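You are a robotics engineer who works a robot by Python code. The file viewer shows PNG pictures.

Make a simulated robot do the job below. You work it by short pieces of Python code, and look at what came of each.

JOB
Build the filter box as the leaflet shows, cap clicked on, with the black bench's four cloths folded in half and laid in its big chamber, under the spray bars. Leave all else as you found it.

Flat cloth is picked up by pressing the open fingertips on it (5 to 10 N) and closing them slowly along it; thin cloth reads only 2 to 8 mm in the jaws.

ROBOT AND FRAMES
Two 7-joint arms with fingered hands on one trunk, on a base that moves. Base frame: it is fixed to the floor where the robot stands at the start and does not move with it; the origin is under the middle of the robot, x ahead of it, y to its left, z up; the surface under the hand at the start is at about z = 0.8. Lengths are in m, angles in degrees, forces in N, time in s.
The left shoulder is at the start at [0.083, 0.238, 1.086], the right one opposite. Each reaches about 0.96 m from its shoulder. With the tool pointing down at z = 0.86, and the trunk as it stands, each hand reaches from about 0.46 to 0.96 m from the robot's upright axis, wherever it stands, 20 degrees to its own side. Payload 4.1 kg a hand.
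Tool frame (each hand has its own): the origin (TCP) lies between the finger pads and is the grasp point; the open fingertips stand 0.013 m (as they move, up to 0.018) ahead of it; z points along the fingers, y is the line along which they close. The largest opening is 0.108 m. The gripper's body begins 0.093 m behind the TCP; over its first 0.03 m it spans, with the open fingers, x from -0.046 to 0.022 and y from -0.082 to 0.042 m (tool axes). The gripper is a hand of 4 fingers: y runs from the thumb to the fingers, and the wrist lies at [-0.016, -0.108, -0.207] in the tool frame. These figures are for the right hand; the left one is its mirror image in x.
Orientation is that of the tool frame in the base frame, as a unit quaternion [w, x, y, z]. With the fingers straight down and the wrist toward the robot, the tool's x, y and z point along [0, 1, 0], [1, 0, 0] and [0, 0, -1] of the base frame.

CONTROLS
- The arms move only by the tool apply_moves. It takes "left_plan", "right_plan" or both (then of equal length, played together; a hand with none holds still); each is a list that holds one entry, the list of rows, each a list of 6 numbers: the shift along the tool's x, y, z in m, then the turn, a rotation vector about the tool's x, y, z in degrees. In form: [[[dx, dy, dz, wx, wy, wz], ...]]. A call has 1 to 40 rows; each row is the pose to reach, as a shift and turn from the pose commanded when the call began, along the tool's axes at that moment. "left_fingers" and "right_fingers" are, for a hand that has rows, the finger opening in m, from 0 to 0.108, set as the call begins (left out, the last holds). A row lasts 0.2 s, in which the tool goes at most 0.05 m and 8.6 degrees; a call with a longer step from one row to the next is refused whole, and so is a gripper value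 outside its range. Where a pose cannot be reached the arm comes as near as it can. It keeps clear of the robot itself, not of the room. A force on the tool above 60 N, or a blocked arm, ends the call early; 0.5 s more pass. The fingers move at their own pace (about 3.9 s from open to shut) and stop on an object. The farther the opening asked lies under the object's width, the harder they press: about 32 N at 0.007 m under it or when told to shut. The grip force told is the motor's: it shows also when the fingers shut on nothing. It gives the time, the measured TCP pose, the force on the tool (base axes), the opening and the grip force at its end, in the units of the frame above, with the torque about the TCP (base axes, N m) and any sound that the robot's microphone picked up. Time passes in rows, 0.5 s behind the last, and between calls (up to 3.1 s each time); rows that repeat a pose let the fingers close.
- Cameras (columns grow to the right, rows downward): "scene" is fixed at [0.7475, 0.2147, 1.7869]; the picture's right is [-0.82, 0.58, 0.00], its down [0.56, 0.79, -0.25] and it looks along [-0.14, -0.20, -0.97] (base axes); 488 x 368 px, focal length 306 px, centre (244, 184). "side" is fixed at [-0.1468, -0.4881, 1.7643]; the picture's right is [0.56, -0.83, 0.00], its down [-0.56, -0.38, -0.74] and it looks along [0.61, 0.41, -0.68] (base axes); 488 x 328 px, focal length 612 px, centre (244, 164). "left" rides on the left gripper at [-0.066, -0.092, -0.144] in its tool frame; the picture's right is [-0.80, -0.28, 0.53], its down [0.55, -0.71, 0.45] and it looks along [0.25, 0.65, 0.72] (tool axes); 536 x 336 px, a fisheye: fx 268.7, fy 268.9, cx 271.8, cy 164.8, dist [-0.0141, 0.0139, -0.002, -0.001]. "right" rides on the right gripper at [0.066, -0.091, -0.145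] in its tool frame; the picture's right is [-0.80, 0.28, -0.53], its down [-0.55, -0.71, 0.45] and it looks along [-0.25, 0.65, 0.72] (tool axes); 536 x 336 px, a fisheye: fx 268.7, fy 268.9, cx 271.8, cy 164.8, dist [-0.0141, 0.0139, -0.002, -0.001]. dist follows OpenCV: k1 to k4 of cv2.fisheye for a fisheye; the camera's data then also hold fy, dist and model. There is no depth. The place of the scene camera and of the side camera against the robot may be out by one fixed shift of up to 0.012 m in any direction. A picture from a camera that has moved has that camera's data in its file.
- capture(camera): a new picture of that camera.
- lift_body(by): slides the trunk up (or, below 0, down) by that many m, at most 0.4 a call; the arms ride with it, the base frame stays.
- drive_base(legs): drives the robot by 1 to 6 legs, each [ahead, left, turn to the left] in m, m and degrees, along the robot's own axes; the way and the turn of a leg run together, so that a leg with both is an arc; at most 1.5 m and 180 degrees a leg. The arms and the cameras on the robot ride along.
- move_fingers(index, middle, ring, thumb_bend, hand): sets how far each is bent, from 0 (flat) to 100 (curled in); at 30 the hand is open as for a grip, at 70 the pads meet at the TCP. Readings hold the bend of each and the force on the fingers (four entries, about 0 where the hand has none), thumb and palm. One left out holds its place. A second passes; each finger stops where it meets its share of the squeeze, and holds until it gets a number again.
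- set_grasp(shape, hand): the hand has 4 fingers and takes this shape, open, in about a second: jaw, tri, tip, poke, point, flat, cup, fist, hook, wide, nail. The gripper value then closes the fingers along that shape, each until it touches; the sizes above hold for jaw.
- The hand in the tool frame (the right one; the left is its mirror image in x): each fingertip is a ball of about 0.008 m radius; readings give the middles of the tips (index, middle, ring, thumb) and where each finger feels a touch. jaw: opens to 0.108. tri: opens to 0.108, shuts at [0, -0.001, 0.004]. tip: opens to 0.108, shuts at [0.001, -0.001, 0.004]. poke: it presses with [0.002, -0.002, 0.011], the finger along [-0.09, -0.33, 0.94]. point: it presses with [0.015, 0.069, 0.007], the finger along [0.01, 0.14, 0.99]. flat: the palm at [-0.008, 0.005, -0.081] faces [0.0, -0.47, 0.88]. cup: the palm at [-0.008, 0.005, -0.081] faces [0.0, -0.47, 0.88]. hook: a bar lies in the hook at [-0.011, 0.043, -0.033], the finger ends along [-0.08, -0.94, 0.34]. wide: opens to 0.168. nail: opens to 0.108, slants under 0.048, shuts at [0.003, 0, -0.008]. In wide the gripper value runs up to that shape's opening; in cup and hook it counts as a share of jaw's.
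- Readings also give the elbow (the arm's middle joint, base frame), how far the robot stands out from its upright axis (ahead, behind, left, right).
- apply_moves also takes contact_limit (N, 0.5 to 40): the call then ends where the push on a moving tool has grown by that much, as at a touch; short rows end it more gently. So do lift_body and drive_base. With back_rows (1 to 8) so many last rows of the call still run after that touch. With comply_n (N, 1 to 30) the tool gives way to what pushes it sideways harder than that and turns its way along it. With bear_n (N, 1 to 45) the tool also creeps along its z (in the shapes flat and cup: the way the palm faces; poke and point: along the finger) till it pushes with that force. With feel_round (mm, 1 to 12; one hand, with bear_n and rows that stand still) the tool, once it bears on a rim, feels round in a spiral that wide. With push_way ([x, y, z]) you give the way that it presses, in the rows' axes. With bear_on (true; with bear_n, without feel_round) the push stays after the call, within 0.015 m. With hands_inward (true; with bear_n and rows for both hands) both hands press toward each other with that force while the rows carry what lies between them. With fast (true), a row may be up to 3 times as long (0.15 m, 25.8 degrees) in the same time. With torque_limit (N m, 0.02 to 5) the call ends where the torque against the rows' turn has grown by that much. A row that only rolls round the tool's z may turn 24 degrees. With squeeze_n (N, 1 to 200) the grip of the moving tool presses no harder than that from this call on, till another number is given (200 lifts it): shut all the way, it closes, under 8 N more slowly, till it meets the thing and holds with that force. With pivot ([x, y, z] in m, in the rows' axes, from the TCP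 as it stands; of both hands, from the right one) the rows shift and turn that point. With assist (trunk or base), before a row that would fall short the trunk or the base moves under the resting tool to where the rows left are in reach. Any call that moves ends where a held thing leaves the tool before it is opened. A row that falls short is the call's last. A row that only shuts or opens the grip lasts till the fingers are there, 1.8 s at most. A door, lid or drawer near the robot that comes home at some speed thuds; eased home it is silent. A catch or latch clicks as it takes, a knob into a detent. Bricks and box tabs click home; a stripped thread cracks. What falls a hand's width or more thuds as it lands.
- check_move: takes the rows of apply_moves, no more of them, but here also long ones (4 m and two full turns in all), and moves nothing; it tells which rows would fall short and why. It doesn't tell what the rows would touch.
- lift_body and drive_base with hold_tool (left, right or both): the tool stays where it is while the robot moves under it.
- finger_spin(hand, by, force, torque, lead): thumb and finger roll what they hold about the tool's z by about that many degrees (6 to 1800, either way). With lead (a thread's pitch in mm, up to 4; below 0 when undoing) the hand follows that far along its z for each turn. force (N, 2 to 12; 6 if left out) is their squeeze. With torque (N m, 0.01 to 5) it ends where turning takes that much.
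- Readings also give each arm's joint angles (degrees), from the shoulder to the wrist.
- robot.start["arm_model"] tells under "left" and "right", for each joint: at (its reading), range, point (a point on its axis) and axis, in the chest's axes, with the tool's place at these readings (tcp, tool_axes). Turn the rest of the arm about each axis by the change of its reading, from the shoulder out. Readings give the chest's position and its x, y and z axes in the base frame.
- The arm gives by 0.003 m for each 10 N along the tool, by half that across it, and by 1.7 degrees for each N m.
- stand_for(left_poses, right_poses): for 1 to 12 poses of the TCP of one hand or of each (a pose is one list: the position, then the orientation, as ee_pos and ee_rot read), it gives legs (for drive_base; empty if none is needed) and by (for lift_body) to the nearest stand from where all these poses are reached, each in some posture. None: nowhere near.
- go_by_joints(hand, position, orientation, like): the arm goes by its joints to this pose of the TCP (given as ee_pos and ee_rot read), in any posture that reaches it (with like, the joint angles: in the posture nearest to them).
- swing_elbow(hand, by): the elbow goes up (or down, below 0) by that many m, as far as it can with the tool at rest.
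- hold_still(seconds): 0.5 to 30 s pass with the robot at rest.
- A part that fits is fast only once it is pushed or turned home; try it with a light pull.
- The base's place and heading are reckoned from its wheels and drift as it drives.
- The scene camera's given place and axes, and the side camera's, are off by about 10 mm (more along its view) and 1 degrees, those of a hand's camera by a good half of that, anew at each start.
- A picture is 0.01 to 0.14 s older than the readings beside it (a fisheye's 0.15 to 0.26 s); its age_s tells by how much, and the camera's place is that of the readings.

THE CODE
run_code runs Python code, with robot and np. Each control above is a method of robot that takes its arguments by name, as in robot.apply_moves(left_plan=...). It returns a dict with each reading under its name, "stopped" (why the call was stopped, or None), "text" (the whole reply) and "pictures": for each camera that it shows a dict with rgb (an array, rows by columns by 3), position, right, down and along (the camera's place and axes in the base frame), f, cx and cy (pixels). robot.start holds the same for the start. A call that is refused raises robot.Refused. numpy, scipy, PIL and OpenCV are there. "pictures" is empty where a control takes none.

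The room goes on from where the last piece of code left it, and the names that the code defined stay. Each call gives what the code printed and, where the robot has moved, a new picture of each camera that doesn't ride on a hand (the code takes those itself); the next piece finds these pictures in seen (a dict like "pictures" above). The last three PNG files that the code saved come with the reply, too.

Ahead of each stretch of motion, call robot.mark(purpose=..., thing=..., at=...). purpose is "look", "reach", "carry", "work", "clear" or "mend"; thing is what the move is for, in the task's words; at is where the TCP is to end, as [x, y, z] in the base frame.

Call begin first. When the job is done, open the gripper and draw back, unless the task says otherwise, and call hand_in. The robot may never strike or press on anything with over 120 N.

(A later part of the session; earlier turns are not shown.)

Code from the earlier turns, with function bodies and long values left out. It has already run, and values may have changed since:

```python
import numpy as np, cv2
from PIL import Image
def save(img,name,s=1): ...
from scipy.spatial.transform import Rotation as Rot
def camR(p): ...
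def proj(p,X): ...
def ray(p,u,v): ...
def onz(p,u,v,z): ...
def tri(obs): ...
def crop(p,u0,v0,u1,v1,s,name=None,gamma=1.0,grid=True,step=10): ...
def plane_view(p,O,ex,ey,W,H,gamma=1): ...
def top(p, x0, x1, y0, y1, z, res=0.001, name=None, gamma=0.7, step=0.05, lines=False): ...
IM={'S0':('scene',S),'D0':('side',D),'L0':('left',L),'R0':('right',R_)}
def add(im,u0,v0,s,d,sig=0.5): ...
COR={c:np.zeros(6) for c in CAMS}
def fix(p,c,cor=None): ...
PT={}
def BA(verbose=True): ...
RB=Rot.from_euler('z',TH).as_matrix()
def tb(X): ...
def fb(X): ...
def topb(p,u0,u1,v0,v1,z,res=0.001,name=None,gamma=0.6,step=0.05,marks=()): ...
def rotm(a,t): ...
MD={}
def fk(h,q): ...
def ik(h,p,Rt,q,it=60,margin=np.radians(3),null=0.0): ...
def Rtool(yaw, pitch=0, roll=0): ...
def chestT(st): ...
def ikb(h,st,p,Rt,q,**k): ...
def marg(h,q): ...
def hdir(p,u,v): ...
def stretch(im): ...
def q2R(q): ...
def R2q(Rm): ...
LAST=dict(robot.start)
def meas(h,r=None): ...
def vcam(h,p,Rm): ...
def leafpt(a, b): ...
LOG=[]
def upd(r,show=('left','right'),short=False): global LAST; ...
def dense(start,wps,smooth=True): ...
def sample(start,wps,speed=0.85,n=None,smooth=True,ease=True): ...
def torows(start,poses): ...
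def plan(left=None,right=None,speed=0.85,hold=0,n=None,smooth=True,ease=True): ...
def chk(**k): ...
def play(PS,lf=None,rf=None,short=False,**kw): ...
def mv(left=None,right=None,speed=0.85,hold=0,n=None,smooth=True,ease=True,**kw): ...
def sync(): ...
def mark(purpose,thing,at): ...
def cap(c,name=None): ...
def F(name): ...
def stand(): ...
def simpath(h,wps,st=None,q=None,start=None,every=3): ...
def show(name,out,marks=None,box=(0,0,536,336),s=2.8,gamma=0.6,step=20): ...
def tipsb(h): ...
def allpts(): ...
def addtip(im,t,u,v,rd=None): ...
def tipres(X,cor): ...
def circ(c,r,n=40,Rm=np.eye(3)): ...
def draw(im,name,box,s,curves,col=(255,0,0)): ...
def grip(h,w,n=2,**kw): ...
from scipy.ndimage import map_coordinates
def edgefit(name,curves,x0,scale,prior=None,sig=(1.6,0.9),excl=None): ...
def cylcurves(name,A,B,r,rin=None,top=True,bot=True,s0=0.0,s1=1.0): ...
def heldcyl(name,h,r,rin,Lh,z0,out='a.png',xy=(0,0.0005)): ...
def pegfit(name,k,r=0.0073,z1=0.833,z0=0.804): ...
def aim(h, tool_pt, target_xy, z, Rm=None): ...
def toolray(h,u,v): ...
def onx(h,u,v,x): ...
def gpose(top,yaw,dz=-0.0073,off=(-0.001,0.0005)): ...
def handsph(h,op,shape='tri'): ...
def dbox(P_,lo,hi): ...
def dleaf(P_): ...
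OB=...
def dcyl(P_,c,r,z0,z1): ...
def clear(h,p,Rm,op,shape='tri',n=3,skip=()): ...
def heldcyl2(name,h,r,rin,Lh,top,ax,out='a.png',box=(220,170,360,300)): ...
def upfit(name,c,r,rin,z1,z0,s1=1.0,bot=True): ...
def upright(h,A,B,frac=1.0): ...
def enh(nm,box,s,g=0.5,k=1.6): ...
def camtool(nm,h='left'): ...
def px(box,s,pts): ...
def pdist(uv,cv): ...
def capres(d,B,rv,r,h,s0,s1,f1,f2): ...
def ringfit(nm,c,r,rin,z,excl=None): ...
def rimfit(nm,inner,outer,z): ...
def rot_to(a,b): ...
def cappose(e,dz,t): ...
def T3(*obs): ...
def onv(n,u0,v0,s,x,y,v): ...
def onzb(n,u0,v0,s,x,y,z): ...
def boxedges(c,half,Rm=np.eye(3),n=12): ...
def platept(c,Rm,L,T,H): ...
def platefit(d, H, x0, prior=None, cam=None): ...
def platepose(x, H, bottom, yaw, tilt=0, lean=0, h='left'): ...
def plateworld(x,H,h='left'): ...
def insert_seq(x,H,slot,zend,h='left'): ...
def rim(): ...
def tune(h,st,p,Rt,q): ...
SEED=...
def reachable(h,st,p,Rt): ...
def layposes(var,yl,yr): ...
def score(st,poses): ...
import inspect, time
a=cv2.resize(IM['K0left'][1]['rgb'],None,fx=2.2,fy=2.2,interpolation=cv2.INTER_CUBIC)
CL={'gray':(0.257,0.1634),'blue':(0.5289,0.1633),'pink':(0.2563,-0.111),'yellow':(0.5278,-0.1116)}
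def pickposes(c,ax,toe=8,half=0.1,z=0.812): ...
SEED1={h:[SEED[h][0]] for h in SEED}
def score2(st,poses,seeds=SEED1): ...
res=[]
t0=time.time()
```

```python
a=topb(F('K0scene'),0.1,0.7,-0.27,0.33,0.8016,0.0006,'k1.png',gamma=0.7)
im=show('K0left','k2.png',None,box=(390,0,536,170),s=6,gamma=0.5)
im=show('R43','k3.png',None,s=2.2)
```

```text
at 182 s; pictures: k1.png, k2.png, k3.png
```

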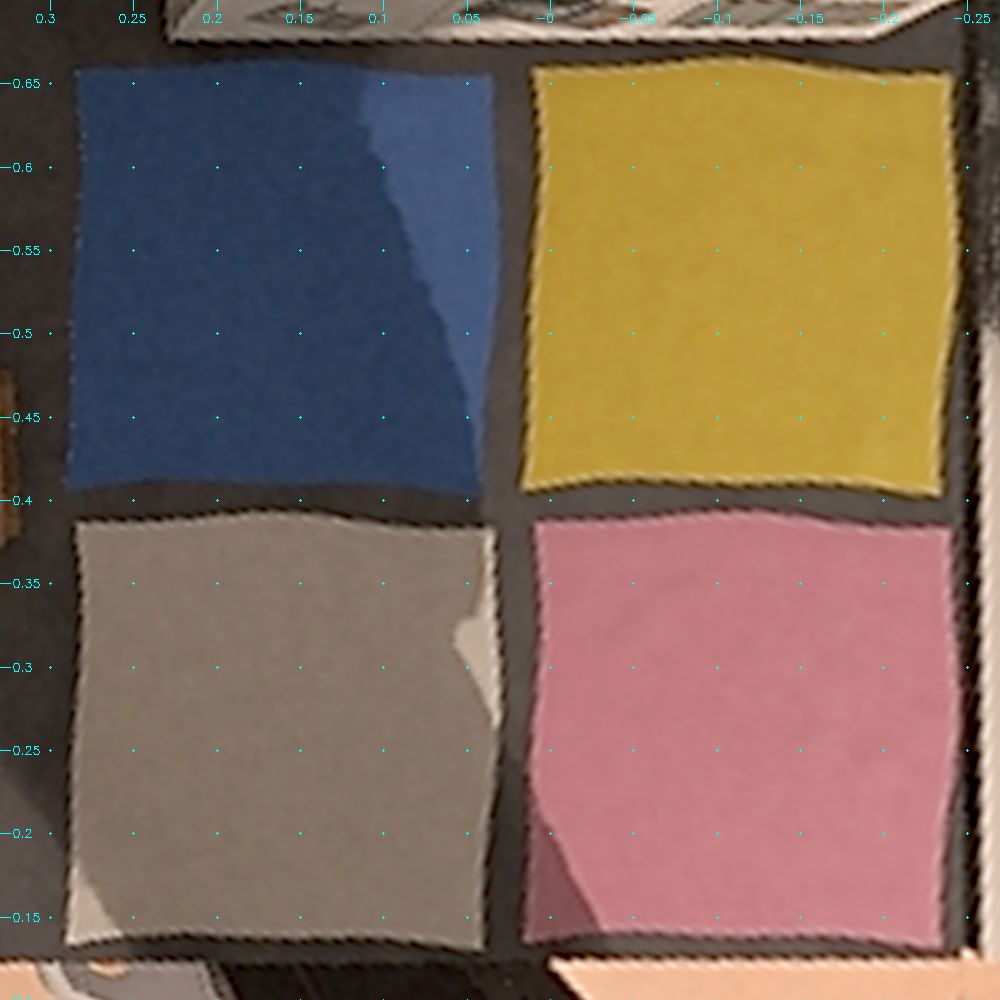

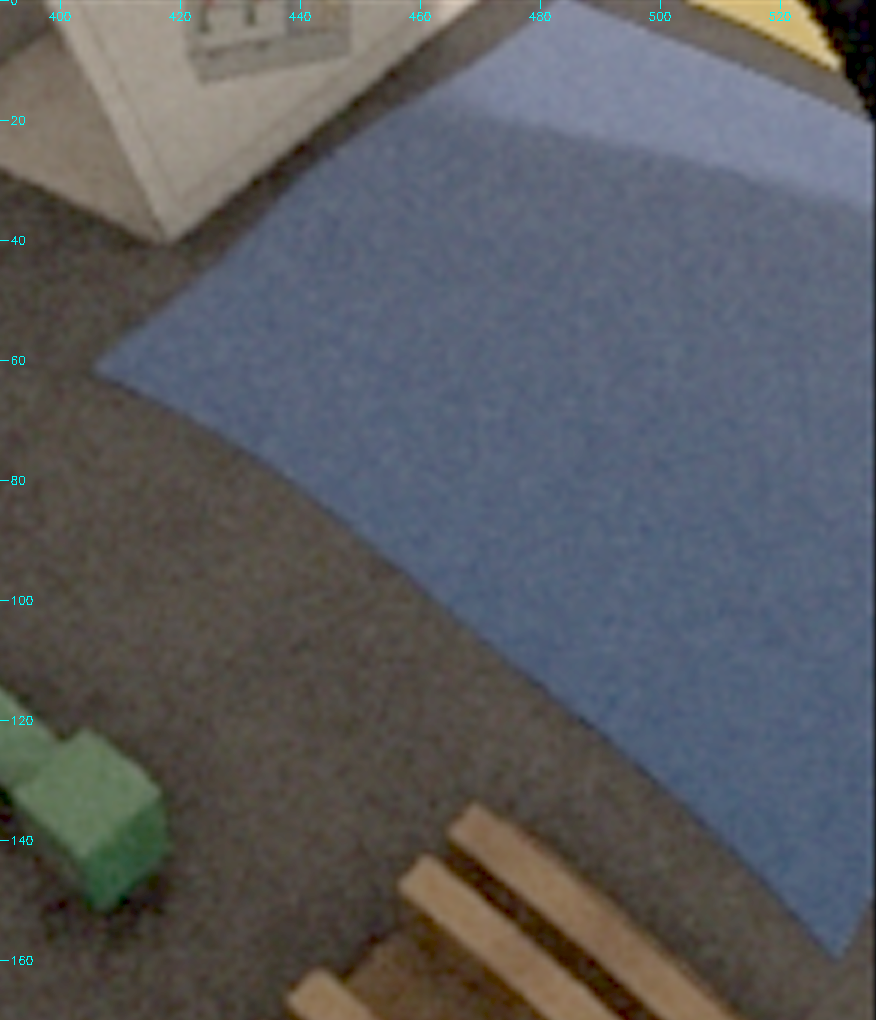

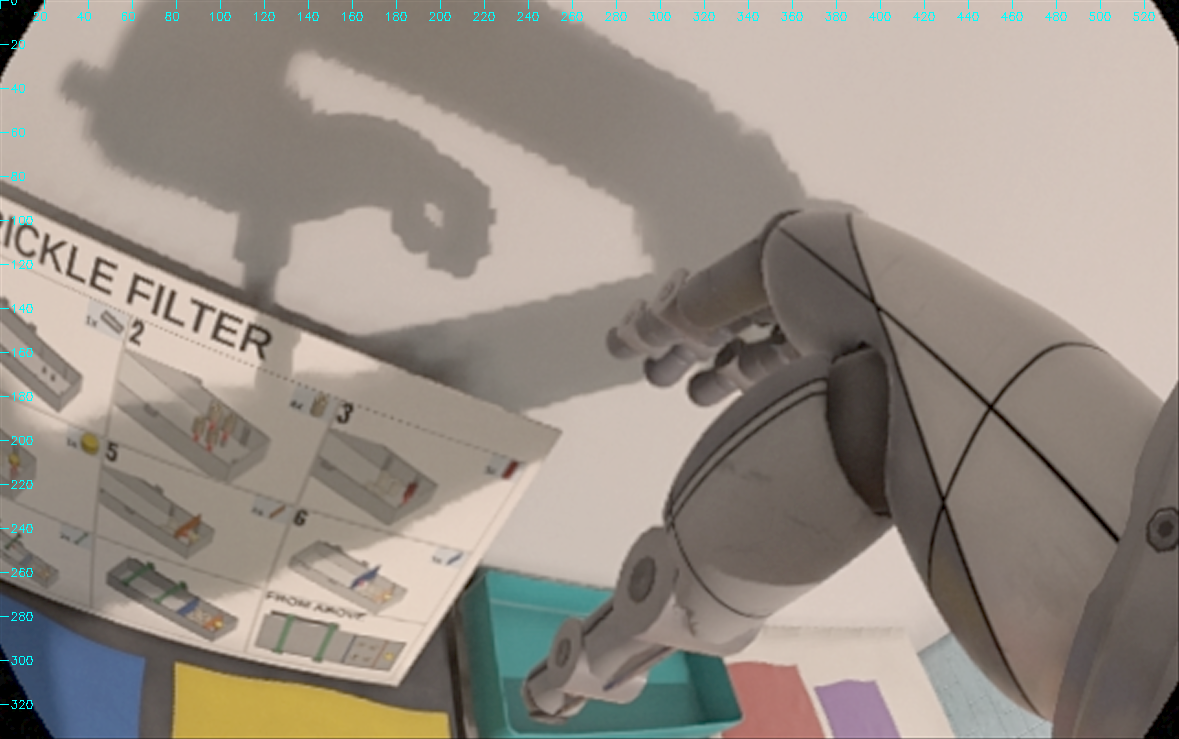

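```python
print(robot.start['right_joint angles'],robot.start['left_joint angles'])
def rep(st,poses,seeds=SEED1):
    m,o=score2(st,poses,seeds)
    if o is None: print(st,'unreach'); return
    for h in o:
        for q,pts in o[h][1]: print('  ',st,h,'marg %.0f'%marg(h,q),np.degrees(q).round(),'sh',pts[1].round(2),'elb',pts[3].round(2),'wr',pts[5].round(2))
SEEDF={'left':SEED['left'],'right':[np.radians([50,45,-40,95,-135,65,-150])]}
for sd in (SEED1,SEEDF):
    print('lay'); rep((-0.1,0,52,0.32),layposes('i',82,92),sd)
    for c,hd in (('gray',52),('gray',30),('blue',20),('pink',-15),('yellow',-10)):
        print(c); rep((-0.1,0,hd,0.32),pickposes(c,'v',5),sd)
```

```text
[76.7, 65.9, -52.5, 107.6, -112.1, 84.0, -123.0] [35.6, 60.4, 3.0, 140.6, 67.4, -114.8, 53.8]
lay
   (-0.1, 0, 52, 0.32) left marg 31 [ 31.  12. -42.  80. -11. -84.  77.] sh [-0.24  0.21  1.41] elb [-0.14  0.4   1.09] wr [0.19 0.5  1.13]
   (-0.1, 0, 52, 0.32) left marg 32 [ 29.  11. -52.  77.   3. -83.  86.] sh [-0.24  0.21  1.4 ] elb [-0.14  0.39  1.08] wr [0.19 0.45 1.06]
   (-0.1, 0, 52, 0.32) right marg 37 [ 56.  14. -54.  46.  57. -37.  -4.] sh [ 0.14 -0.08  1.41] elb [0.35 0.18 1.21] wr [0.44 0.49 1.13]
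   (-0.1, 0, 52, 0.32) right marg 39 [ 51.  16. -61.  49.  57. -44.  -1.] sh [ 0.14 -0.08  1.41] elb [0.36 0.14 1.18] wr [0.44 0.45 1.06]
gray
   (-0.1, 0, 52, 0.32) left marg 35 [ 22.  12. -73.  92.  10. -51.  25.] sh [-0.24  0.21  1.4 ] elb [-0.18  0.36  1.05] wr [0.15 0.29 1.02]
   (-0.1, 0, 52, 0.32) right marg 31 [-30.  17. -40. 113. -42. -77.  90.] sh [ 0.12 -0.1   1.4 ] elb [ 0.08 -0.29  1.07] wr [0.15 0.04 1.02]
gray
   (-0.1, 0, 30, 0.32) left marg 40 [  8.  26. -59. 104.   0. -53.  34.] sh [-0.16  0.24  1.4 ] elb [-0.17  0.4   1.05] wr [0.15 0.29 1.02]
   (-0.1, 0, 30, 0.32) right marg 37 [-16.  14. -51. 107. -39. -77.  79.] sh [ 0.07 -0.18  1.4 ] elb [ 0.03 -0.27  1.03] wr [0.15 0.04 1.02]
blue
   (-0.1, 0, 20, 0.32) left marg 37 [ 36.  14. -57.  64.  18. -42.  36.] sh [-0.1   0.25  1.41] elb [0.11 0.37 1.11] wr [0.42 0.29 1.02]
   (-0.1, 0, 20, 0.32) right marg 40 [ 19.  17. -45.  81.  -9. -65.  69.] sh [ 0.05 -0.2   1.4 ] elb [ 0.22 -0.23  1.06] wr [0.42 0.04 1.02]
pink
   (-0.1, 0, -15, 0.32) left marg 37 [-12.  16. -56. 107. -36. -72.  71.] sh [0.02 0.21 1.4 ] elb [-0.02  0.3   1.03] wr [0.15 0.01 1.02]
   (-0.1, 0, -15, 0.32) right marg 34 [ -3.  29. -55. 110. -12. -56.  45.] sh [-0.1  -0.25  1.4 ] elb [-0.14 -0.4   1.05] wr [ 0.15 -0.24  1.02]
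yellow
   (-0.1, 0, -10, 0.32) left marg 39 [ 23.  16. -51.  78.  -6. -61.  66.] sh [0.02 0.22 1.4 ] elb [0.19 0.26 1.06] wr [0.42 0.01 1.02]
   (-0.1, 0, -10, 0.32) right marg 42 [ 28.  19. -52.  74.   9. -48.  44.] sh [-0.06 -0.25  1.4 ] elb [ 0.12 -0.37  1.09] wr [ 0.42 -0.24  1.02]
lay
   (-0.1, 0, 52, 0.32) left marg 31 [ 31.  12. -42.  80. -11. -84.  77.] sh [-0.24  0.21  1.41] elb [-0.14  0.4   1.09] wr [0.19 0.5  1.13]
   (-0.1, 0, 52, 0.32) left marg 32 [ 29.  11. -52.  77.   3. -83.  86.] sh [-0.24  0.21  1.4 ] elb [-0.14  0.39  1.08] wr [0.19 0.45 1.06]
   (-0.1, 0, 52, 0.32) right marg 0 [  69.   26.  -88.   43. -102.   19. -172.] sh [ 0.14 -0.07  1.42] elb [0.41 0.17 1.3 ] wr [0.42 0.46 1.14]
   (-0.1, 0, 52, 0.32) right marg 0 [  64.   27.  -93.   45. -103.   27. -172.] sh [ 0.14 -0.07  1.41] elb [0.42 0.15 1.27] wr [0.42 0.42 1.08]
gray
   (-0.1, 0, 52, 0.32) left marg 35 [ 22.  12. -73.  92.  10. -51.  25.] sh [-0.24  0.21  1.4 ] elb [-0.18  0.36  1.05] wr [0.15 0.29 1.02]
   (-0.1, 0, 52, 0.32) right marg 9 [  56.   29. -127.  117. -155.   97.   -3.] sh [ 0.14 -0.08  1.41] elb [0.42 0.09 1.21] wr [0.15 0.04 1.02]
gray
   (-0.1, 0, 30, 0.32) left marg 40 [  8.  26. -59. 104.   0. -53.  34.] sh [-0.16  0.24  1.4 ] elb [-0.17  0.4   1.05] wr [0.15 0.29 1.02]
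   (-0.1, 0, 30, 0.32) right marg 9 [  63.   18. -123.  110. -155.   91.  -23.] sh [ 0.1  -0.16  1.41] elb [ 0.4  -0.02  1.23] wr [0.15 0.04 1.02]
blue
   (-0.1, 0, 20, 0.32) left marg 37 [ 36.  14. -57.  64.  18. -42.  36.] sh [-0.1   0.25  1.41] elb [0.11 0.37 1.11] wr [0.42 0.29 1.02]
   (-0.1, 0, 20, 0.32) right marg 8 [  56.   34.  -89.   78. -156.   58.  -80.] sh [ 0.06 -0.19  1.41] elb [ 0.4  -0.22  1.24] wr [0.42 0.04 1.02]
pink
   (-0.1, 0, -15, 0.32) left marg 37 [-12.  16. -56. 107. -36. -72.  71.] sh [0.02 0.21 1.4 ] elb [-0.02  0.3   1.03] wr [0.15 0.01 1.02]
   (-0.1, 0, -15, 0.32) right marg 0 [  -9.   25.  -25.  109. -164.   53. -172.] sh [-0.1  -0.25  1.4 ] elb [-0.17 -0.38  1.05] wr [ 0.14 -0.26  1.01]
yellow
   (-0.1, 0, -10, 0.32) left marg 39 [ 23.  16. -51.  78.  -6. -61.  66.] sh [0.02 0.22 1.4 ] elb [0.19 0.26 1.06] wr [0.42 0.01 1.02]
   (-0.1, 0, -10, 0.32) right marg 18 [  55.   31.  -85.   65. -146.   34. -118.] sh [-0.05 -0.25  1.41] elb [ 0.23 -0.42  1.23] wr [ 0.42 -0.24  1.02]
at 182 s; pictures: none, as the robot has not moved
```

```python
import re,ast
rows={}
for t in LOG:
    m=re.search(r'left_opening: ([\d.\-]+)',t); s=re.search(r'left_shape: (\w+)',t); f=re.search(r'left_fingertips: (.*)',t); g=re.search(r'left_finger_force: ([\d.\-]+)',t); b=re.search(r'left_bend: (.*)',t)
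    if m and s and f and float(g.group(1))<2: rows[(s.group(1),round(float(m.group(1)),3))]=(ast.literal_eval(f.group(1)),b.group(1))
for k in sorted(rows): print(k,rows[k])
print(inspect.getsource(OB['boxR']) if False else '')
def handgap(pl,Rl,pr,Rr,op=0.0,shape='tri'):
    n1,A=handsph('left',op,shape); n2,B=handsph('right',op,shape)
    a=np.asarray(pl)+A[:,:3]@Rl.T; b=np.asarray(pr)+B[:,:3]@Rr.T
    d=np.linalg.norm(a[:,None]-b[None],axis=2)-A[:,3][:,None]-B[:,3][None]; i,j=np.unravel_index(d.argmin(),d.shape); return round(d.min(),4),n1[i],n2[j]
for half in (0.1,0.095):
  for toe in (0,5,10):
    for v,z,p in ((0.525,0.83,-10),(0.53,0.825,-5),(0.52,0.835,-15)):
        pl=[0.322-half,v,z];pr=[0.322+half,v,z];Rl=Rtool(90-toe,p);Rr=Rtool(90+toe,p)
        print(half,toe,(v,z,p),handgap(pl,Rl,pr,Rr),clear('left',pl,Rl,0.04,skip=('bench',),n=2),clear('right',pr,Rr,0.04,skip=('bench',),n=2))
```

```text
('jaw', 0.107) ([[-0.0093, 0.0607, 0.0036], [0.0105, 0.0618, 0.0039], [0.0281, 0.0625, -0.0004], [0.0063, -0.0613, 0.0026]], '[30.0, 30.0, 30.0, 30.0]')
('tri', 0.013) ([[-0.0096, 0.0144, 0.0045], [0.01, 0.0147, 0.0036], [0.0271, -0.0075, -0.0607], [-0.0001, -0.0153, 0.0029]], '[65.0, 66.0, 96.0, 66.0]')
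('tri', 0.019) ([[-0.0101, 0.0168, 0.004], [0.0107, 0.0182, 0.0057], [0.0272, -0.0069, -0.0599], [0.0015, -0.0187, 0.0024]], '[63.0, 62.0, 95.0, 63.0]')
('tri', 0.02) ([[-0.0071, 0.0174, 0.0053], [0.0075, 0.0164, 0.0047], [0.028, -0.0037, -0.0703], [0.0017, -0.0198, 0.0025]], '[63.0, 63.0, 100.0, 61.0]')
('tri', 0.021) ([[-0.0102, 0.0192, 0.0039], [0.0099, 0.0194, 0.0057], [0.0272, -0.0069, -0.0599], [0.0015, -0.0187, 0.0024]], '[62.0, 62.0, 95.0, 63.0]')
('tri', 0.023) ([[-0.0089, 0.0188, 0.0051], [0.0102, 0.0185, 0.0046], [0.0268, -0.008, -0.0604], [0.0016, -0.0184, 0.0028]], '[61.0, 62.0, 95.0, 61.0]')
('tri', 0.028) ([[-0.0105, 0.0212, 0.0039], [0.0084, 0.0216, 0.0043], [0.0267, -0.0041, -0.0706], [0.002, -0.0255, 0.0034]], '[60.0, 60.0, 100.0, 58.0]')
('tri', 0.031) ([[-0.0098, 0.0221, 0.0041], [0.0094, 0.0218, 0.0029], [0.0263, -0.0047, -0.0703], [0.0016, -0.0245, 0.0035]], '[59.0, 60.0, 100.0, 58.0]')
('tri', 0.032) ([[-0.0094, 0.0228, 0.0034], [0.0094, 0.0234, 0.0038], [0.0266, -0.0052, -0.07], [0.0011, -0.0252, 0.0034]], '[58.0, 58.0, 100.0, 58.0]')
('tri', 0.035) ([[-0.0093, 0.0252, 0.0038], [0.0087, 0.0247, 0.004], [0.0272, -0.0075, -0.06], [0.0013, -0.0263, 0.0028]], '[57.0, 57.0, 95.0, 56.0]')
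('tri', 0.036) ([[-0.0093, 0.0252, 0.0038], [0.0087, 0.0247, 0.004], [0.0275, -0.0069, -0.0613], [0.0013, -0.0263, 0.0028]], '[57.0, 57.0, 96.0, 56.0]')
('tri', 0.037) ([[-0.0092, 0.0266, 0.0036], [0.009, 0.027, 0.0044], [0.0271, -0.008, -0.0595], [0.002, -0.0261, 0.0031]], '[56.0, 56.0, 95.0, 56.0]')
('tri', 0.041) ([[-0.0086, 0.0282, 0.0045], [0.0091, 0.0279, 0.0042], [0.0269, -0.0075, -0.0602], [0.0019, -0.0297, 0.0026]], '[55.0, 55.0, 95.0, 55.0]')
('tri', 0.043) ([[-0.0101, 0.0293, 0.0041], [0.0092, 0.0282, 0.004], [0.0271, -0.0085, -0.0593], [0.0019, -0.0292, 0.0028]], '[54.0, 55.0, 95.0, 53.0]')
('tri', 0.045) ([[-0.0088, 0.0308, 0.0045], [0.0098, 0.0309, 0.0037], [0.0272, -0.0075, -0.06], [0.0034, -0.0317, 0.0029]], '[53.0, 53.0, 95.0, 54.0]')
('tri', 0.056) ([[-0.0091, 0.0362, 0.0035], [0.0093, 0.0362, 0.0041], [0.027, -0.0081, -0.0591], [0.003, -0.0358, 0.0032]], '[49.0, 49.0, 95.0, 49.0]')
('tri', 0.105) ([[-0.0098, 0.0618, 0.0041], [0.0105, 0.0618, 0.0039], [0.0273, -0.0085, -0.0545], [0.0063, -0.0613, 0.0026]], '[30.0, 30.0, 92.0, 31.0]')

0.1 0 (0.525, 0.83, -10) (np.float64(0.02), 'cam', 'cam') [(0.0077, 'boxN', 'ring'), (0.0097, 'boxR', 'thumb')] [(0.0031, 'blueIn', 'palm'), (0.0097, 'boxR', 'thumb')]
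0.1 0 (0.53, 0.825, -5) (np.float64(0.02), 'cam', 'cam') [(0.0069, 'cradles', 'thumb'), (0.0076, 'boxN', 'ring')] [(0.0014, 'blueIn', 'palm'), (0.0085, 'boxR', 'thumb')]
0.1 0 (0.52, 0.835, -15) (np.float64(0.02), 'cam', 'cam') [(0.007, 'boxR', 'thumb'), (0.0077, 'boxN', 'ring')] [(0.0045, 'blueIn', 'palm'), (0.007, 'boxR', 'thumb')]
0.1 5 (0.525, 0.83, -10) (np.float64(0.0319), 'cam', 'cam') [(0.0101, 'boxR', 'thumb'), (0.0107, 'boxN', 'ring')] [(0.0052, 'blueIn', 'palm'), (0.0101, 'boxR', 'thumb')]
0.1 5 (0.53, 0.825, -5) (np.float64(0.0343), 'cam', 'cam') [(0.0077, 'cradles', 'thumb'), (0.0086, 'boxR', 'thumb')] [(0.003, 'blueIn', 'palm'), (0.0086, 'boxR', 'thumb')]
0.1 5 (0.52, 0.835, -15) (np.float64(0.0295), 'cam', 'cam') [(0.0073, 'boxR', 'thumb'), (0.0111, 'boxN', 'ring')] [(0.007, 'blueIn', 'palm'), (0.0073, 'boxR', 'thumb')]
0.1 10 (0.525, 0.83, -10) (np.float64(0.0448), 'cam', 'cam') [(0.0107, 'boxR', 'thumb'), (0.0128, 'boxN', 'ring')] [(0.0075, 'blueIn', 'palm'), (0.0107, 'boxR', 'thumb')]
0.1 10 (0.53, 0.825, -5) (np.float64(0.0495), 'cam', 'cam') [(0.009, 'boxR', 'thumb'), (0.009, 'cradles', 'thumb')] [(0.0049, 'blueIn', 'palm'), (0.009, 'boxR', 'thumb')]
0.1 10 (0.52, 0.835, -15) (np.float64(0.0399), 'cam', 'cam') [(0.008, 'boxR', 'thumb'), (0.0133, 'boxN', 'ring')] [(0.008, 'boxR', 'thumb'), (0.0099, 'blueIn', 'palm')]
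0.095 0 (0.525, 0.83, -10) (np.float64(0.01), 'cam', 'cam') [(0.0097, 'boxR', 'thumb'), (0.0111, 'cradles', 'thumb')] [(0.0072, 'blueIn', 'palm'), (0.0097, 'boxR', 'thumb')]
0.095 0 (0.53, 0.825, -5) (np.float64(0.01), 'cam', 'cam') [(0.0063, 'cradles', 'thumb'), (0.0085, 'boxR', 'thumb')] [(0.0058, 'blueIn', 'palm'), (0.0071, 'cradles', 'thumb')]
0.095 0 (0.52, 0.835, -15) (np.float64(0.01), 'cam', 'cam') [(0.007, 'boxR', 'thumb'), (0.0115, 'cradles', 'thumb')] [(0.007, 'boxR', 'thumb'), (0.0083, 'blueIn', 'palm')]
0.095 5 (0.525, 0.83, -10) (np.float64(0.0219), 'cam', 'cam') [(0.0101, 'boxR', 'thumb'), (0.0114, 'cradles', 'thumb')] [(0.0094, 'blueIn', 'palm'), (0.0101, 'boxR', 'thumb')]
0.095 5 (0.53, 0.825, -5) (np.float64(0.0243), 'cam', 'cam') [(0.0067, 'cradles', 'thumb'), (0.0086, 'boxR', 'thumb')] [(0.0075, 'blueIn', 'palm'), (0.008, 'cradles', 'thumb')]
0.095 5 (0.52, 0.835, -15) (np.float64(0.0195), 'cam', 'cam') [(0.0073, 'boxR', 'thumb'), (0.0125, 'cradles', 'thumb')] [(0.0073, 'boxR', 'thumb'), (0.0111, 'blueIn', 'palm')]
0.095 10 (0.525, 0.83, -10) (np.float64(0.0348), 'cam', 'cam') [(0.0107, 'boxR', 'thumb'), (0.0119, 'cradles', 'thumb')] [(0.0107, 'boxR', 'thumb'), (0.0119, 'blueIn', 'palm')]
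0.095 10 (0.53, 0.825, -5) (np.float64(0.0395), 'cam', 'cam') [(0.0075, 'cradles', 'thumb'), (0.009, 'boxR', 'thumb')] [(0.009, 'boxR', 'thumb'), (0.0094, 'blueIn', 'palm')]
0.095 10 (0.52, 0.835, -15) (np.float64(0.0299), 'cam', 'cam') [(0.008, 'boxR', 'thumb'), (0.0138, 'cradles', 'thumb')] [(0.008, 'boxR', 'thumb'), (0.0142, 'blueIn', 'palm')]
at 182 s; pictures: none, as the robot has not moved
```

```python
def leg_to(u,v,hd):
    s=stand(); th=np.radians(hd-s[2]); d=np.array([u-s[0],v-s[1]]); a=-np.radians(s[2])-th/2
    e=np.array([[np.cos(a),-np.sin(a)],[np.sin(a),np.cos(a)]])@d/np.sinc(th/2/np.pi)
    return [round(float(e[0]),4),round(float(e[1]),4),round(float(hd-s[2]),2)]
print(stand(),leg_to(-0.1,0,30))
st=(-0.1,0,30,0.32)
qa=np.radians(LAST['right_joint angles'])
b=tune('right',st,[0.262,0.06,0.97],Rtool(8),SEED1['right']); qb=b[1]; print(np.degrees(qb).round(),b[0])
c,Rz=chestT(st)
for s in np.linspace(0,1,9):
    x,Rm,pts,_=fk('right',qa*(1-s)+qb*s); print(s,(Rz@x+c).round(2),'elb',(Rz@pts[3]+c).round(2),'wr',(Rz@pts[5]+c).round(2))
x,Rm,pts,_=fk('left',np.radians(LAST['left_joint angles'])); print('left',(Rz@x+c).round(2),'elb',(Rz@pts[3]+c).round(2),'wr',(Rz@pts[5]+c).round(2))
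```

```text
(np.float64(0.0007255057903367586), np.float64(6.034358447950652e-05), 20.9, 0.1805000000000001) [-0.0911, 0.0433, 9.1]
[-16.   6. -49. 132. -40. -96.  53.] 12.136148648078212
0.0 [0.5  0.   1.35] elb [ 0.44 -0.29  1.54] wr [0.32 0.02 1.5 ]
0.125 [0.39 0.11 1.23] elb [ 0.47 -0.26  1.46] wr [0.31 0.04 1.44]
0.25 [0.23 0.19 1.2 ] elb [ 0.47 -0.23  1.37] wr [0.29 0.05 1.38]
0.375 [0.14 0.23 1.27] elb [ 0.45 -0.22  1.27] wr [0.27 0.05 1.33]
0.5 [0.16 0.26 1.35] elb [ 0.4  -0.22  1.18] wr [0.25 0.05 1.29]
0.625 [0.26 0.26 1.36] elb [ 0.32 -0.23  1.11] wr [0.22 0.05 1.26]
0.75 [0.35 0.22 1.26] elb [ 0.23 -0.23  1.05] wr [0.2  0.04 1.23]
0.875 [0.36 0.15 1.11] elb [ 0.12 -0.24  1.03] wr [0.18 0.04 1.2 ]
1.0 [0.26 0.06 0.97] elb [ 0.01 -0.23  1.03] wr [0.16 0.03 1.18]
left [0.26 0.61 1.12] elb [-0.19  0.6   1.25] wr [0.15 0.62 1.33]
at 182 s; pictures: none, as the robot has not moved
```

```python
st=(-0.1,0,20.9,0.32); c,Rz=chestT(st)
for tgt,Rt in (([0.45,0.0,1.08],Rtool(8)),([0.50,0.03,1.05],Rtool(5,10)),([0.48,-0.03,1.12],Rtool(0,25))):
    b=tune('right',st,tgt,Rt,SEED1['right']); qb=b[1]; print(np.degrees(qb).round(),b[0])
    p0=Rz@fk('right',qa)[0]+c
    for s in np.linspace(0,1,9):
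        x,Rm,pts,_=fk('right',qa*(1-s)+qb*s); X=Rz@x+c; d=np.array(tgt)-p0; tt=np.clip((X-p0)@d/(d@d),0,1)
        print('  ',s,X.round(2),'dev %.2f'%np.linalg.norm(X-p0-tt*d),'elb',(Rz@pts[3]+c).round(2),'wr',(Rz@pts[5]+c).round(2))
```

```text
[  23.   35.  -41.  135.    9. -109.   68.] 6.487938330201299
   0.0 [ 0.5  -0.09  1.35] dev 0.00 elb [ 0.39 -0.37  1.54] wr [ 0.32 -0.05  1.5 ]
   0.125 [0.4  0.03 1.27] dev 0.12 elb [ 0.41 -0.35  1.49] wr [ 0.31 -0.04  1.47]
   0.25 [0.27 0.13 1.29] dev 0.28 elb [ 0.42 -0.34  1.44] wr [ 0.3  -0.03  1.46]
   0.375 [0.21 0.18 1.38] dev 0.38 elb [ 0.42 -0.33  1.39] wr [ 0.3  -0.03  1.44]
   0.5 [0.27 0.2  1.47] dev 0.39 elb [ 0.42 -0.32  1.33] wr [ 0.31 -0.03  1.42]
   0.625 [0.39 0.19 1.48] dev 0.32 elb [ 0.4  -0.32  1.27] wr [ 0.32 -0.02  1.4 ]
   0.75 [0.49 0.14 1.38] dev 0.23 elb [ 0.37 -0.32  1.21] wr [ 0.33 -0.02  1.37]
   0.875 [0.52 0.08 1.22] dev 0.13 elb [ 0.33 -0.32  1.16] wr [ 0.34 -0.03  1.33]
   1.0 [ 0.45 -0.    1.08] dev 0.00 elb [ 0.28 -0.32  1.12] wr [ 0.35 -0.03  1.29]
[ 17.  21. -36. 121. -13. -96.  56.] 19.159247334931674
   0.0 [ 0.5  -0.09  1.35] dev 0.00 elb [ 0.39 -0.37  1.54] wr [ 0.32 -0.05  1.5 ]
   0.125 [0.41 0.04 1.27] dev 0.13 elb [ 0.41 -0.35  1.49] wr [ 0.32 -0.03  1.47]
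   0.25 [0.3  0.15 1.28] dev 0.28 elb [ 0.43 -0.32  1.43] wr [ 0.31 -0.01  1.45]
   0.375 [0.24 0.21 1.36] dev 0.39 elb [ 0.43 -0.31  1.36] wr [ 0.31 -0.    1.42]
   0.5 [0.28 0.23 1.45] dev 0.40 elb [ 0.42 -0.29  1.29] wr [0.32 0.01 1.4 ]
   0.625 [0.4  0.21 1.48] dev 0.34 elb [ 0.39 -0.28  1.22] wr [0.33 0.01 1.37]
   0.75 [0.52 0.16 1.39] dev 0.25 elb [ 0.35 -0.27  1.16] wr [0.35 0.01 1.34]
   0.875 [0.56 0.1  1.22] dev 0.14 elb [ 0.29 -0.26  1.1 ] wr [0.36 0.01 1.29]
   1.0 [0.5  0.03 1.05] dev 0.00 elb [ 0.22 -0.25  1.06] wr [0.36 0.   1.24]
[  7.  14. -30. 133. -33. -91.  44.] 11.231866409854407
   0.0 [ 0.5  -0.09  1.35] dev 0.00 elb [ 0.39 -0.37  1.54] wr [ 0.32 -0.05  1.5 ]
   0.125 [0.41 0.04 1.26] dev 0.13 elb [ 0.41 -0.34  1.48] wr [ 0.31 -0.03  1.46]
   0.25 [0.28 0.14 1.26] dev 0.29 elb [ 0.43 -0.32  1.41] wr [ 0.3  -0.02  1.43]
   0.375 [0.2  0.2  1.35] dev 0.41 elb [ 0.43 -0.3   1.33] wr [ 0.29 -0.01  1.41]
   0.5 [0.22 0.21 1.46] dev 0.42 elb [ 0.4  -0.29  1.25] wr [ 0.28 -0.01  1.39]
   0.625 [0.32 0.17 1.5 ] dev 0.35 elb [ 0.36 -0.27  1.18] wr [ 0.28 -0.01  1.36]
   0.75 [0.45 0.11 1.45] dev 0.23 elb [ 0.3  -0.26  1.12] wr [ 0.29 -0.02  1.34]
   0.875 [0.52 0.04 1.3 ] dev 0.11 elb [ 0.23 -0.25  1.07] wr [ 0.29 -0.03  1.3 ]
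   1.0 [ 0.48 -0.03  1.12] dev 0.00 elb [ 0.15 -0.24  1.03] wr [ 0.29 -0.05  1.26]
at 182 s; pictures: none, as the robot has not moved
```

```python
mark('reach','blue cloth',[0.531,0.066,0.815])
r=upd(robot.lift_body(by=0.14),short=True)
r=upd(robot.drive_base(legs=[leg_to(-0.1,0,20.9)]),short=False); sync(); print(stand())
def R2q(Rm):
    x,y,z,w=Rot.from_matrix(RB@Rm).as_quat(); return [float(w),float(x),float(y),float(z)]
tgt,Rt=[0.50,0.03,1.03],Rtool(5,5)
b=tune('right',stand(),tgt,Rt,SEED1['right']); print(np.degrees(b[1]).round(),b[0])
try:
    r=upd(robot.go_by_joints(hand='right',position=[float(x) for x in fb(tgt)],orientation=R2q(Rt),like=[float(x) for x in np.degrees(b[1])])); sync()
except robot.Refused as e: print('refused',e)
```

```text
t 183.9 stopped: None
  left p [0.4528 0.5466 1.116 ] yaw -6.0 z [-0.003  0.002 -1.   ] F [-0.5  1.4 -1.4] T [-0.1  -0.32 -0.12] open 0.0228 grip 0.1 [0.1, 0.0, 0.0, 0.1, 0.0, 0.0]
  right p [ 0.5991 -0.0896  1.3447] yaw -20.0 z [ 0.351 -0.129 -0.928] F [-0.  -0.8 -0.8] T [ 0.09 -0.07  0.29] open 0.1079 grip 0.0 [0.0, 0.0, 0.0, 0.0, 0.0, 0.0]
t 185.7 stopped: None
  left p [0.3534 0.5465 1.1159] yaw -6.0 z [-0.002  0.001 -1.   ] F [ 0.5 -1.3 -0.9] T [ 0.07 -0.03  0.15] open 0.0228 grip 0.1 [0.0, 0.0, 0.0, 0.0, 0.0, 0.0]
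    q [24.6, 61.5, -22.1, 116.3, 59.1, -68.2, 16.0] elbow [-0.088  0.601  1.246] tips [[-0.0089, 0.0188, 0.0051], [0.0102, 0.0185, 0.0046], [0.0268, -0.008, -0.0604], [0.0016, -0.0184, 0.0028]] chest z 1.4013
  right p [ 0.4995 -0.0907  1.3455] yaw -20.0 z [ 0.352 -0.127 -0.927] F [-0.2  0.5  1.3] T [ 0.02  0.2  -0.03] open 0.1079 grip 0.1 [0.0, 0.1, 0.1, 0.0, 0.0, 0.0]
    q [92.6, 74.6, -66.8, 132.3, -123.5, 115.2, -74.4] elbow [ 0.384 -0.372  1.536] tips [[0.0087, 0.0607, 0.004], [-0.0098, 0.0624, 0.0032], [-0.0285, 0.0619, 0.0004], [-0.0073, -0.0619, 0.0019]] chest z 1.4013
(np.float64(-0.10215960177611602), np.float64(-0.002363422295187881), 20.599999999999998, 0.3198000000000001)
[ 20.  24. -39. 119.  -5. -97.  61.] 18.204223347828393
t 190.5 stopped: None
  left p [0.3539 0.5464 1.1162] yaw -6.0 z [-0.003  0.002 -1.   ] F [ 0.2  0.3 -2. ] T [-0.11 -0.27  0.02] open 0.0228 grip 0.0 [0.0, 0.0, 0.0, 0.0, 0.0, 0.0]
    q [24.5, 61.6, -22.0, 116.5, 59.1, -68.2, 16.1] elbow [-0.088  0.601  1.246] tips [[-0.0089, 0.0188, 0.0051], [0.0102, 0.0185, 0.0046], [0.0268, -0.008, -0.0604], [0.0016, -0.0184, 0.0028]] chest z 1.401
  right p [0.4997 0.0304 1.0297] yaw 4.9 z [ 0.086  0.009 -0.996] F [ 0.5 -0.2  0.9] T [0.09 0.09 0.16] open 0.1079 grip 0.0 [0.0, 0.0, 0.1, 0.1, 0.1, 0.0]
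    q [18.1, 22.9, -37.0, 120.2, -6.7, -97.3, 58.6] elbow [ 0.235 -0.262  1.068] tips [[0.0087, 0.0607, 0.004], [-0.0098, 0.0624, 0.0032], [-0.0285, 0.0619, 0.0004], [-0.0073, -0.0619, 0.0019]] chest z 1.401
at 191 s; pictures: scene, side
```

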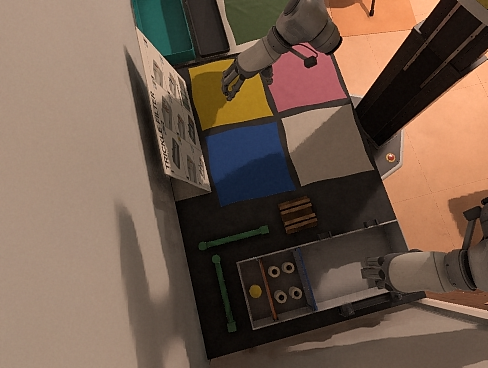

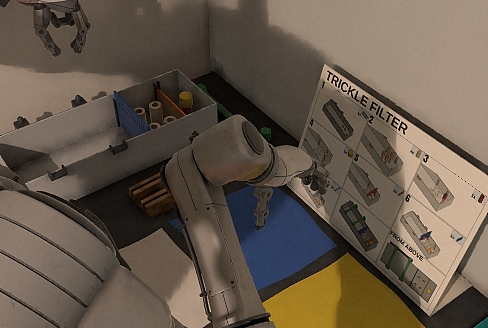

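```python
cap('left','L44'); cap('right','R44'); IM['S44']=('scene',seen['scene']); IM['D44']=('side',seen['side'])
print({k:np.round(v,4) for k,v in PT.items()} if len(PT)<80 else len(PT))
CC={'g1':(0.1326,0.2917),'g2':(0.1285,0.0418),'g3':(0.3858,0.2848),'g4':(0.3811,0.0354),'b1':(0.4057,0.2909),'b2':(0.4013,0.0426),'b3':(0.657,0.2848),'b4':(0.6514,0.0347),'p1':(0.1308,0.0185),'p2':(0.1282,-0.2329),'p3':(0.385,0.0102),'p4':(0.3813,-0.24),'y1':(0.404,0.0173),'y2':(0.399,-0.2337),'y3':(0.6562,0.0101),'y4':(0.652,-0.24)}
MK={k:[*v,0.8016] for k,v in CC.items()}
MK.update({'B1':[0.649,0.466,0.9005],'B2':[0.649,0.645,0.9005],'B3':[0.170,0.466,0.9005],'B4':[0.17,0.645,0.9005]})
show('L44','a.png',MK); show('R44','b.png',MK)
print(COR)
```

```text
{'b1r': array([0.8312, 0.1061, 0.8228]), 'b1s': array([0.6476, 0.1752, 0.8243]), 'b2r': array([0.8195, 0.1623, 0.8227]), 'b2s': array([0.8879, 0.344 , 0.8267]), 'blF': array([0.6145, 0.1839, 0.9131]), 'blN': array([0.4569, 0.2433, 0.9136]), 'bxFL': array([0.8354, 0.3743, 0.9003]), 'bxFR': array([0.7718, 0.2069, 0.9005]), 'bxFRb': array([0.7724, 0.2055, 0.8006]), 'cBFL': array([0.7162, 0.0342, 0.8012]), 'cBFR': array([ 0.6233, -0.1984,  0.8012]), 'cBNL': array([0.4832, 0.1286, 0.801 ]), 'cBNR': array([ 0.3916, -0.1028,  0.8012]), 'cGFL': array([0.4622, 0.1298, 0.801 ]), 'cGFR': array([ 0.3701, -0.1024,  0.8011]), 'cPFL': array([ 0.3649, -0.1274,  0.8012]), 'cYFL': array([ 0.6192, -0.2233,  0.801 ]), 'cYNL': array([ 0.3852, -0.1275,  0.8011]), 'cap': array([0.7508, 0.0254, 0.8262]), 'lf': array([ 0.7141, -0.0234,  0.8036]), 'oF': array([0.5969, 0.1381, 0.8778]), 'oN': array([0.4392, 0.1984, 0.8783]), 'p1': array([0.6982, 0.2915, 0.8369]), 'p2': array([0.657 , 0.307 , 0.8368]), 'p3': array([0.7243, 0.3584, 0.8372]), 'p4': array([0.6826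, 0.375 , 0.8371]), 'pipe': array([0.8716, 0.1916, 0.8659]), 'rA': array([ 0.7929, -0.0038,  0.8585]), 'rB': array([0.8047, 0.0717, 0.8588]), 'rC': array([0.73  , 0.0907, 0.8588]), 'rD': array([0.3979, 0.2213, 0.8588]), 'sp': array([0.7749, 0.3016, 0.8262]), 'cGNL': array([0.2271, 0.2251, 0.8011]), 'cGNR': array([ 0.1353, -0.0079,  0.8011]), 'cPFR': array([ 0.2734, -0.3613,  0.8012]), 'cPNL': array([ 0.1293, -0.0306,  0.801 ]), 'cPNR': array([ 0.0382, -0.2659,  0.8012]), 'cYNR': array([ 0.2923, -0.3616,  0.8011]), 'grn': array([ 0.0469, -0.3221,  0.7995])}
{'scene': array([-0.00046953,  0.0022156 ,  0.00484231, -0.00864825, -0.00296487,
       -0.00226683]), 'side': array([-0.00596479,  0.00071329, -0.00469588,  0.00081221,  0.00361257,
       -0.00066625]), 'left': array([-0.00047055, -0.0049158 ,  0.0091773 ,  0.00363139, -0.0071467 ,
       -0.00232906]), 'right': array([ 0.00040895, -0.00095378,  0.00209535, -0.00484394,  0.00290366,
       -0.00468883])}
at 191 s; pictures: a.png, b.png
```

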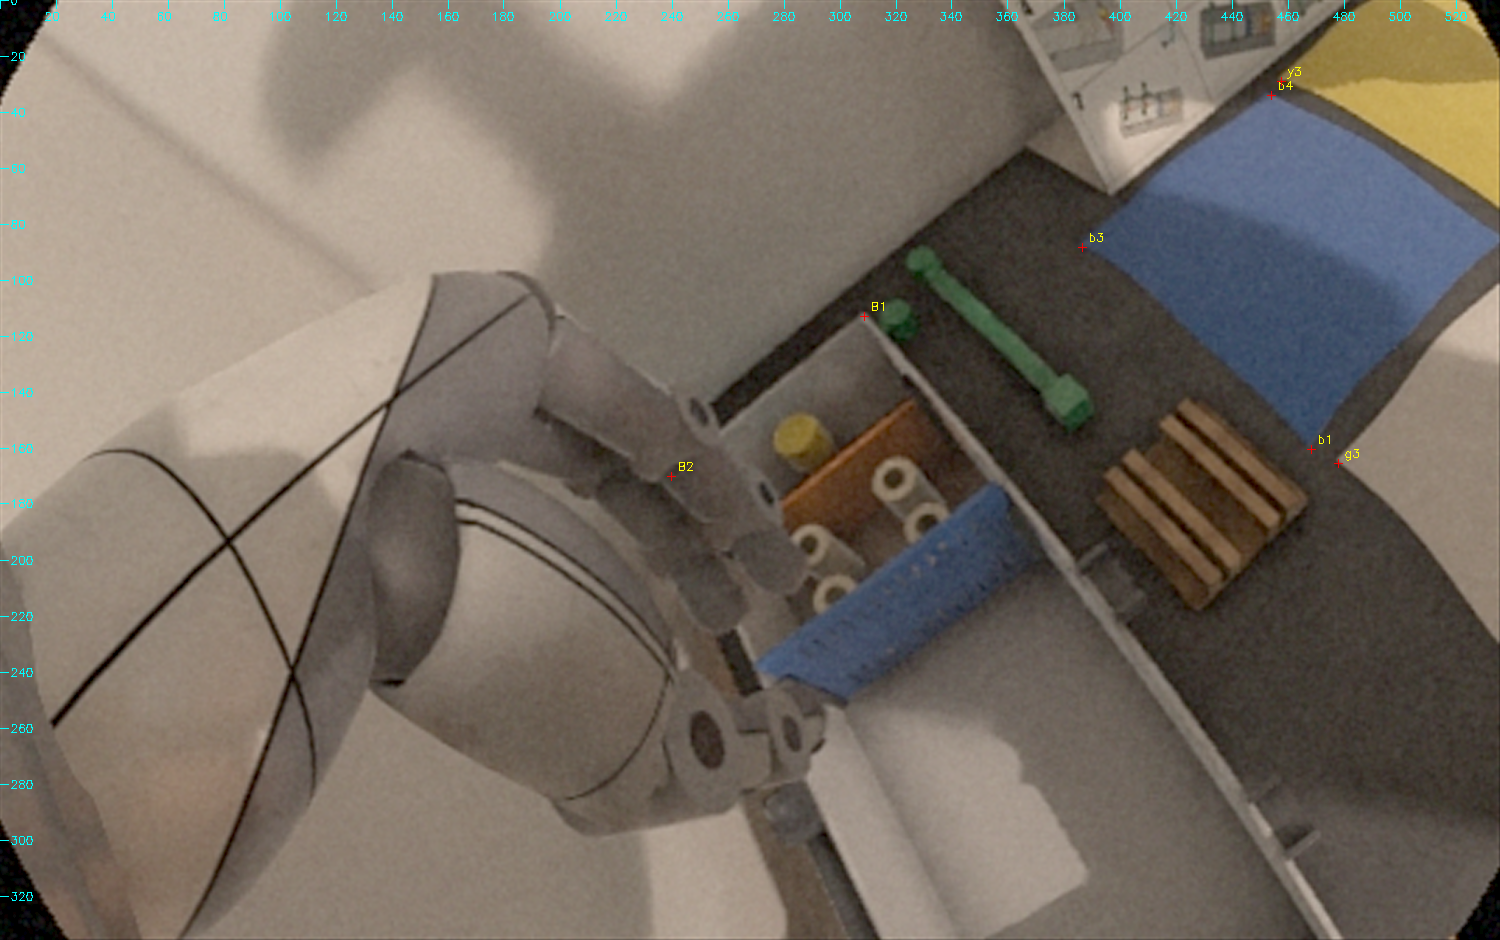

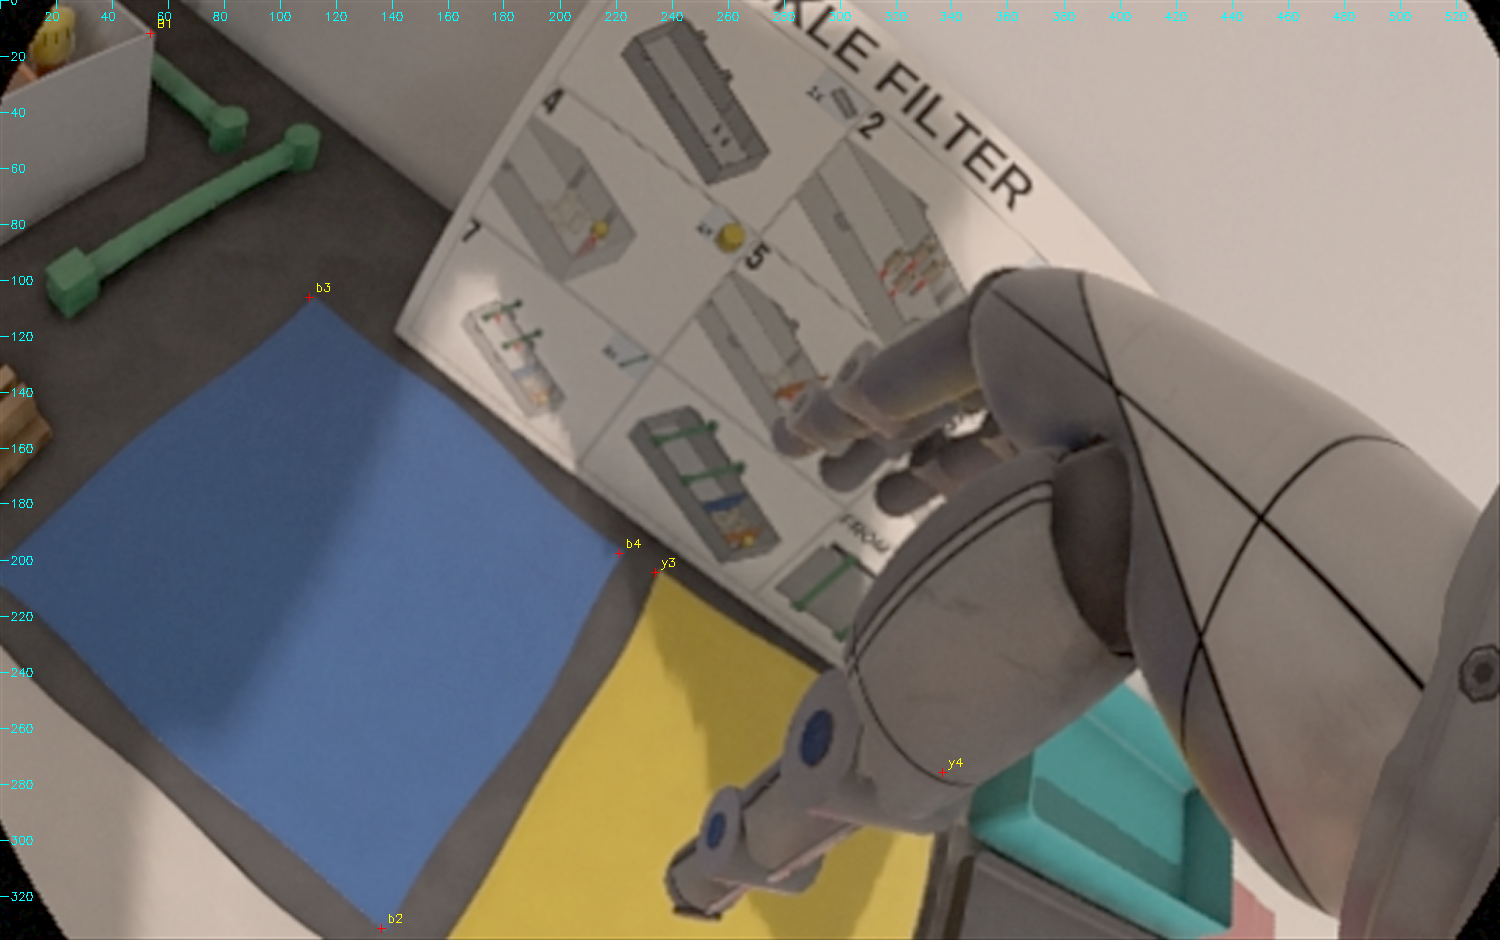

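```python
a=topb(F('R44'),0.38,0.68,0.01,0.31,0.8016,0.0004,None,gamma=0.7,step=0.025)
b=topb(F('L44'),0.38,0.68,0.01,0.31,0.8016,0.0004,None,gamma=0.7,step=0.025)
Image.fromarray(np.hstack([a,b])).save('a.png')
def outline(name,c,test,vs):
    uc,vc=CL[c]; p=F(name); us=np.arange(uc-0.14,uc+0.14,0.0005)
    for v in vs:
        X=np.stack([us,0*us+v,0*us+0.8016],1); uv=proj(p,fb(X)); im=p['rgb'].astype(float)
        col=np.stack([map_coordinates(im[...,k],[uv[:,1],uv[:,0]],order=1) for k in range(3)],1); m=test(col); i=np.where(m)[0]
        print(name,'v %.3f near %.4f far %.4f mid %.4f'%(v,us[i[0]],us[i[-1]],(us[i[0]]+us[i[-1]])/2))
outline('R44','blue',lambda c:c[:,2]>c[:,0]*1.5,np.arange(0.05,0.28,0.025))
outline('L44','blue',lambda c:c[:,2]>c[:,0]*1.5,np.arange(0.05,0.28,0.025))
```

```text
R44 v 0.050 near 0.4029 far 0.6544 mid 0.5287
R44 v 0.075 near 0.4064 far 0.6549 mid 0.5307
R44 v 0.100 near 0.4094 far 0.6579 mid 0.5337
R44 v 0.125 near 0.4109 far 0.6624 mid 0.5367
R44 v 0.150 near 0.4104 far 0.6649 mid 0.5377
R44 v 0.175 near 0.4109 far 0.6664 mid 0.5387
R44 v 0.200 near 0.4119 far 0.6634 mid 0.5377
R44 v 0.225 near 0.4134 far 0.6609 mid 0.5372
R44 v 0.250 near 0.4119 far 0.6599 mid 0.5359
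R44 v 0.275 near 0.4084 far 0.6599 mid 0.5342
L44 v 0.050 near 0.4064 far 0.6539 mid 0.5302
L44 v 0.075 near 0.4099 far 0.6524 mid 0.5312
L44 v 0.100 near 0.4129 far 0.6564 mid 0.5347
L44 v 0.125 near 0.4134 far 0.6614 mid 0.5374
L44 v 0.150 near 0.4129 far 0.6639 mid 0.5384
L44 v 0.175 near 0.4124 far 0.6669 mid 0.5397
L44 v 0.200 near 0.4144 far 0.6639 mid 0.5392
L44 v 0.225 near 0.4164 far 0.6614 mid 0.5389
L44 v 0.250 near 0.4149 far 0.6609 mid 0.5379
L44 v 0.275 near 0.4119 far 0.6619 mid 0.5369
at 191 s; pictures: a.png
```

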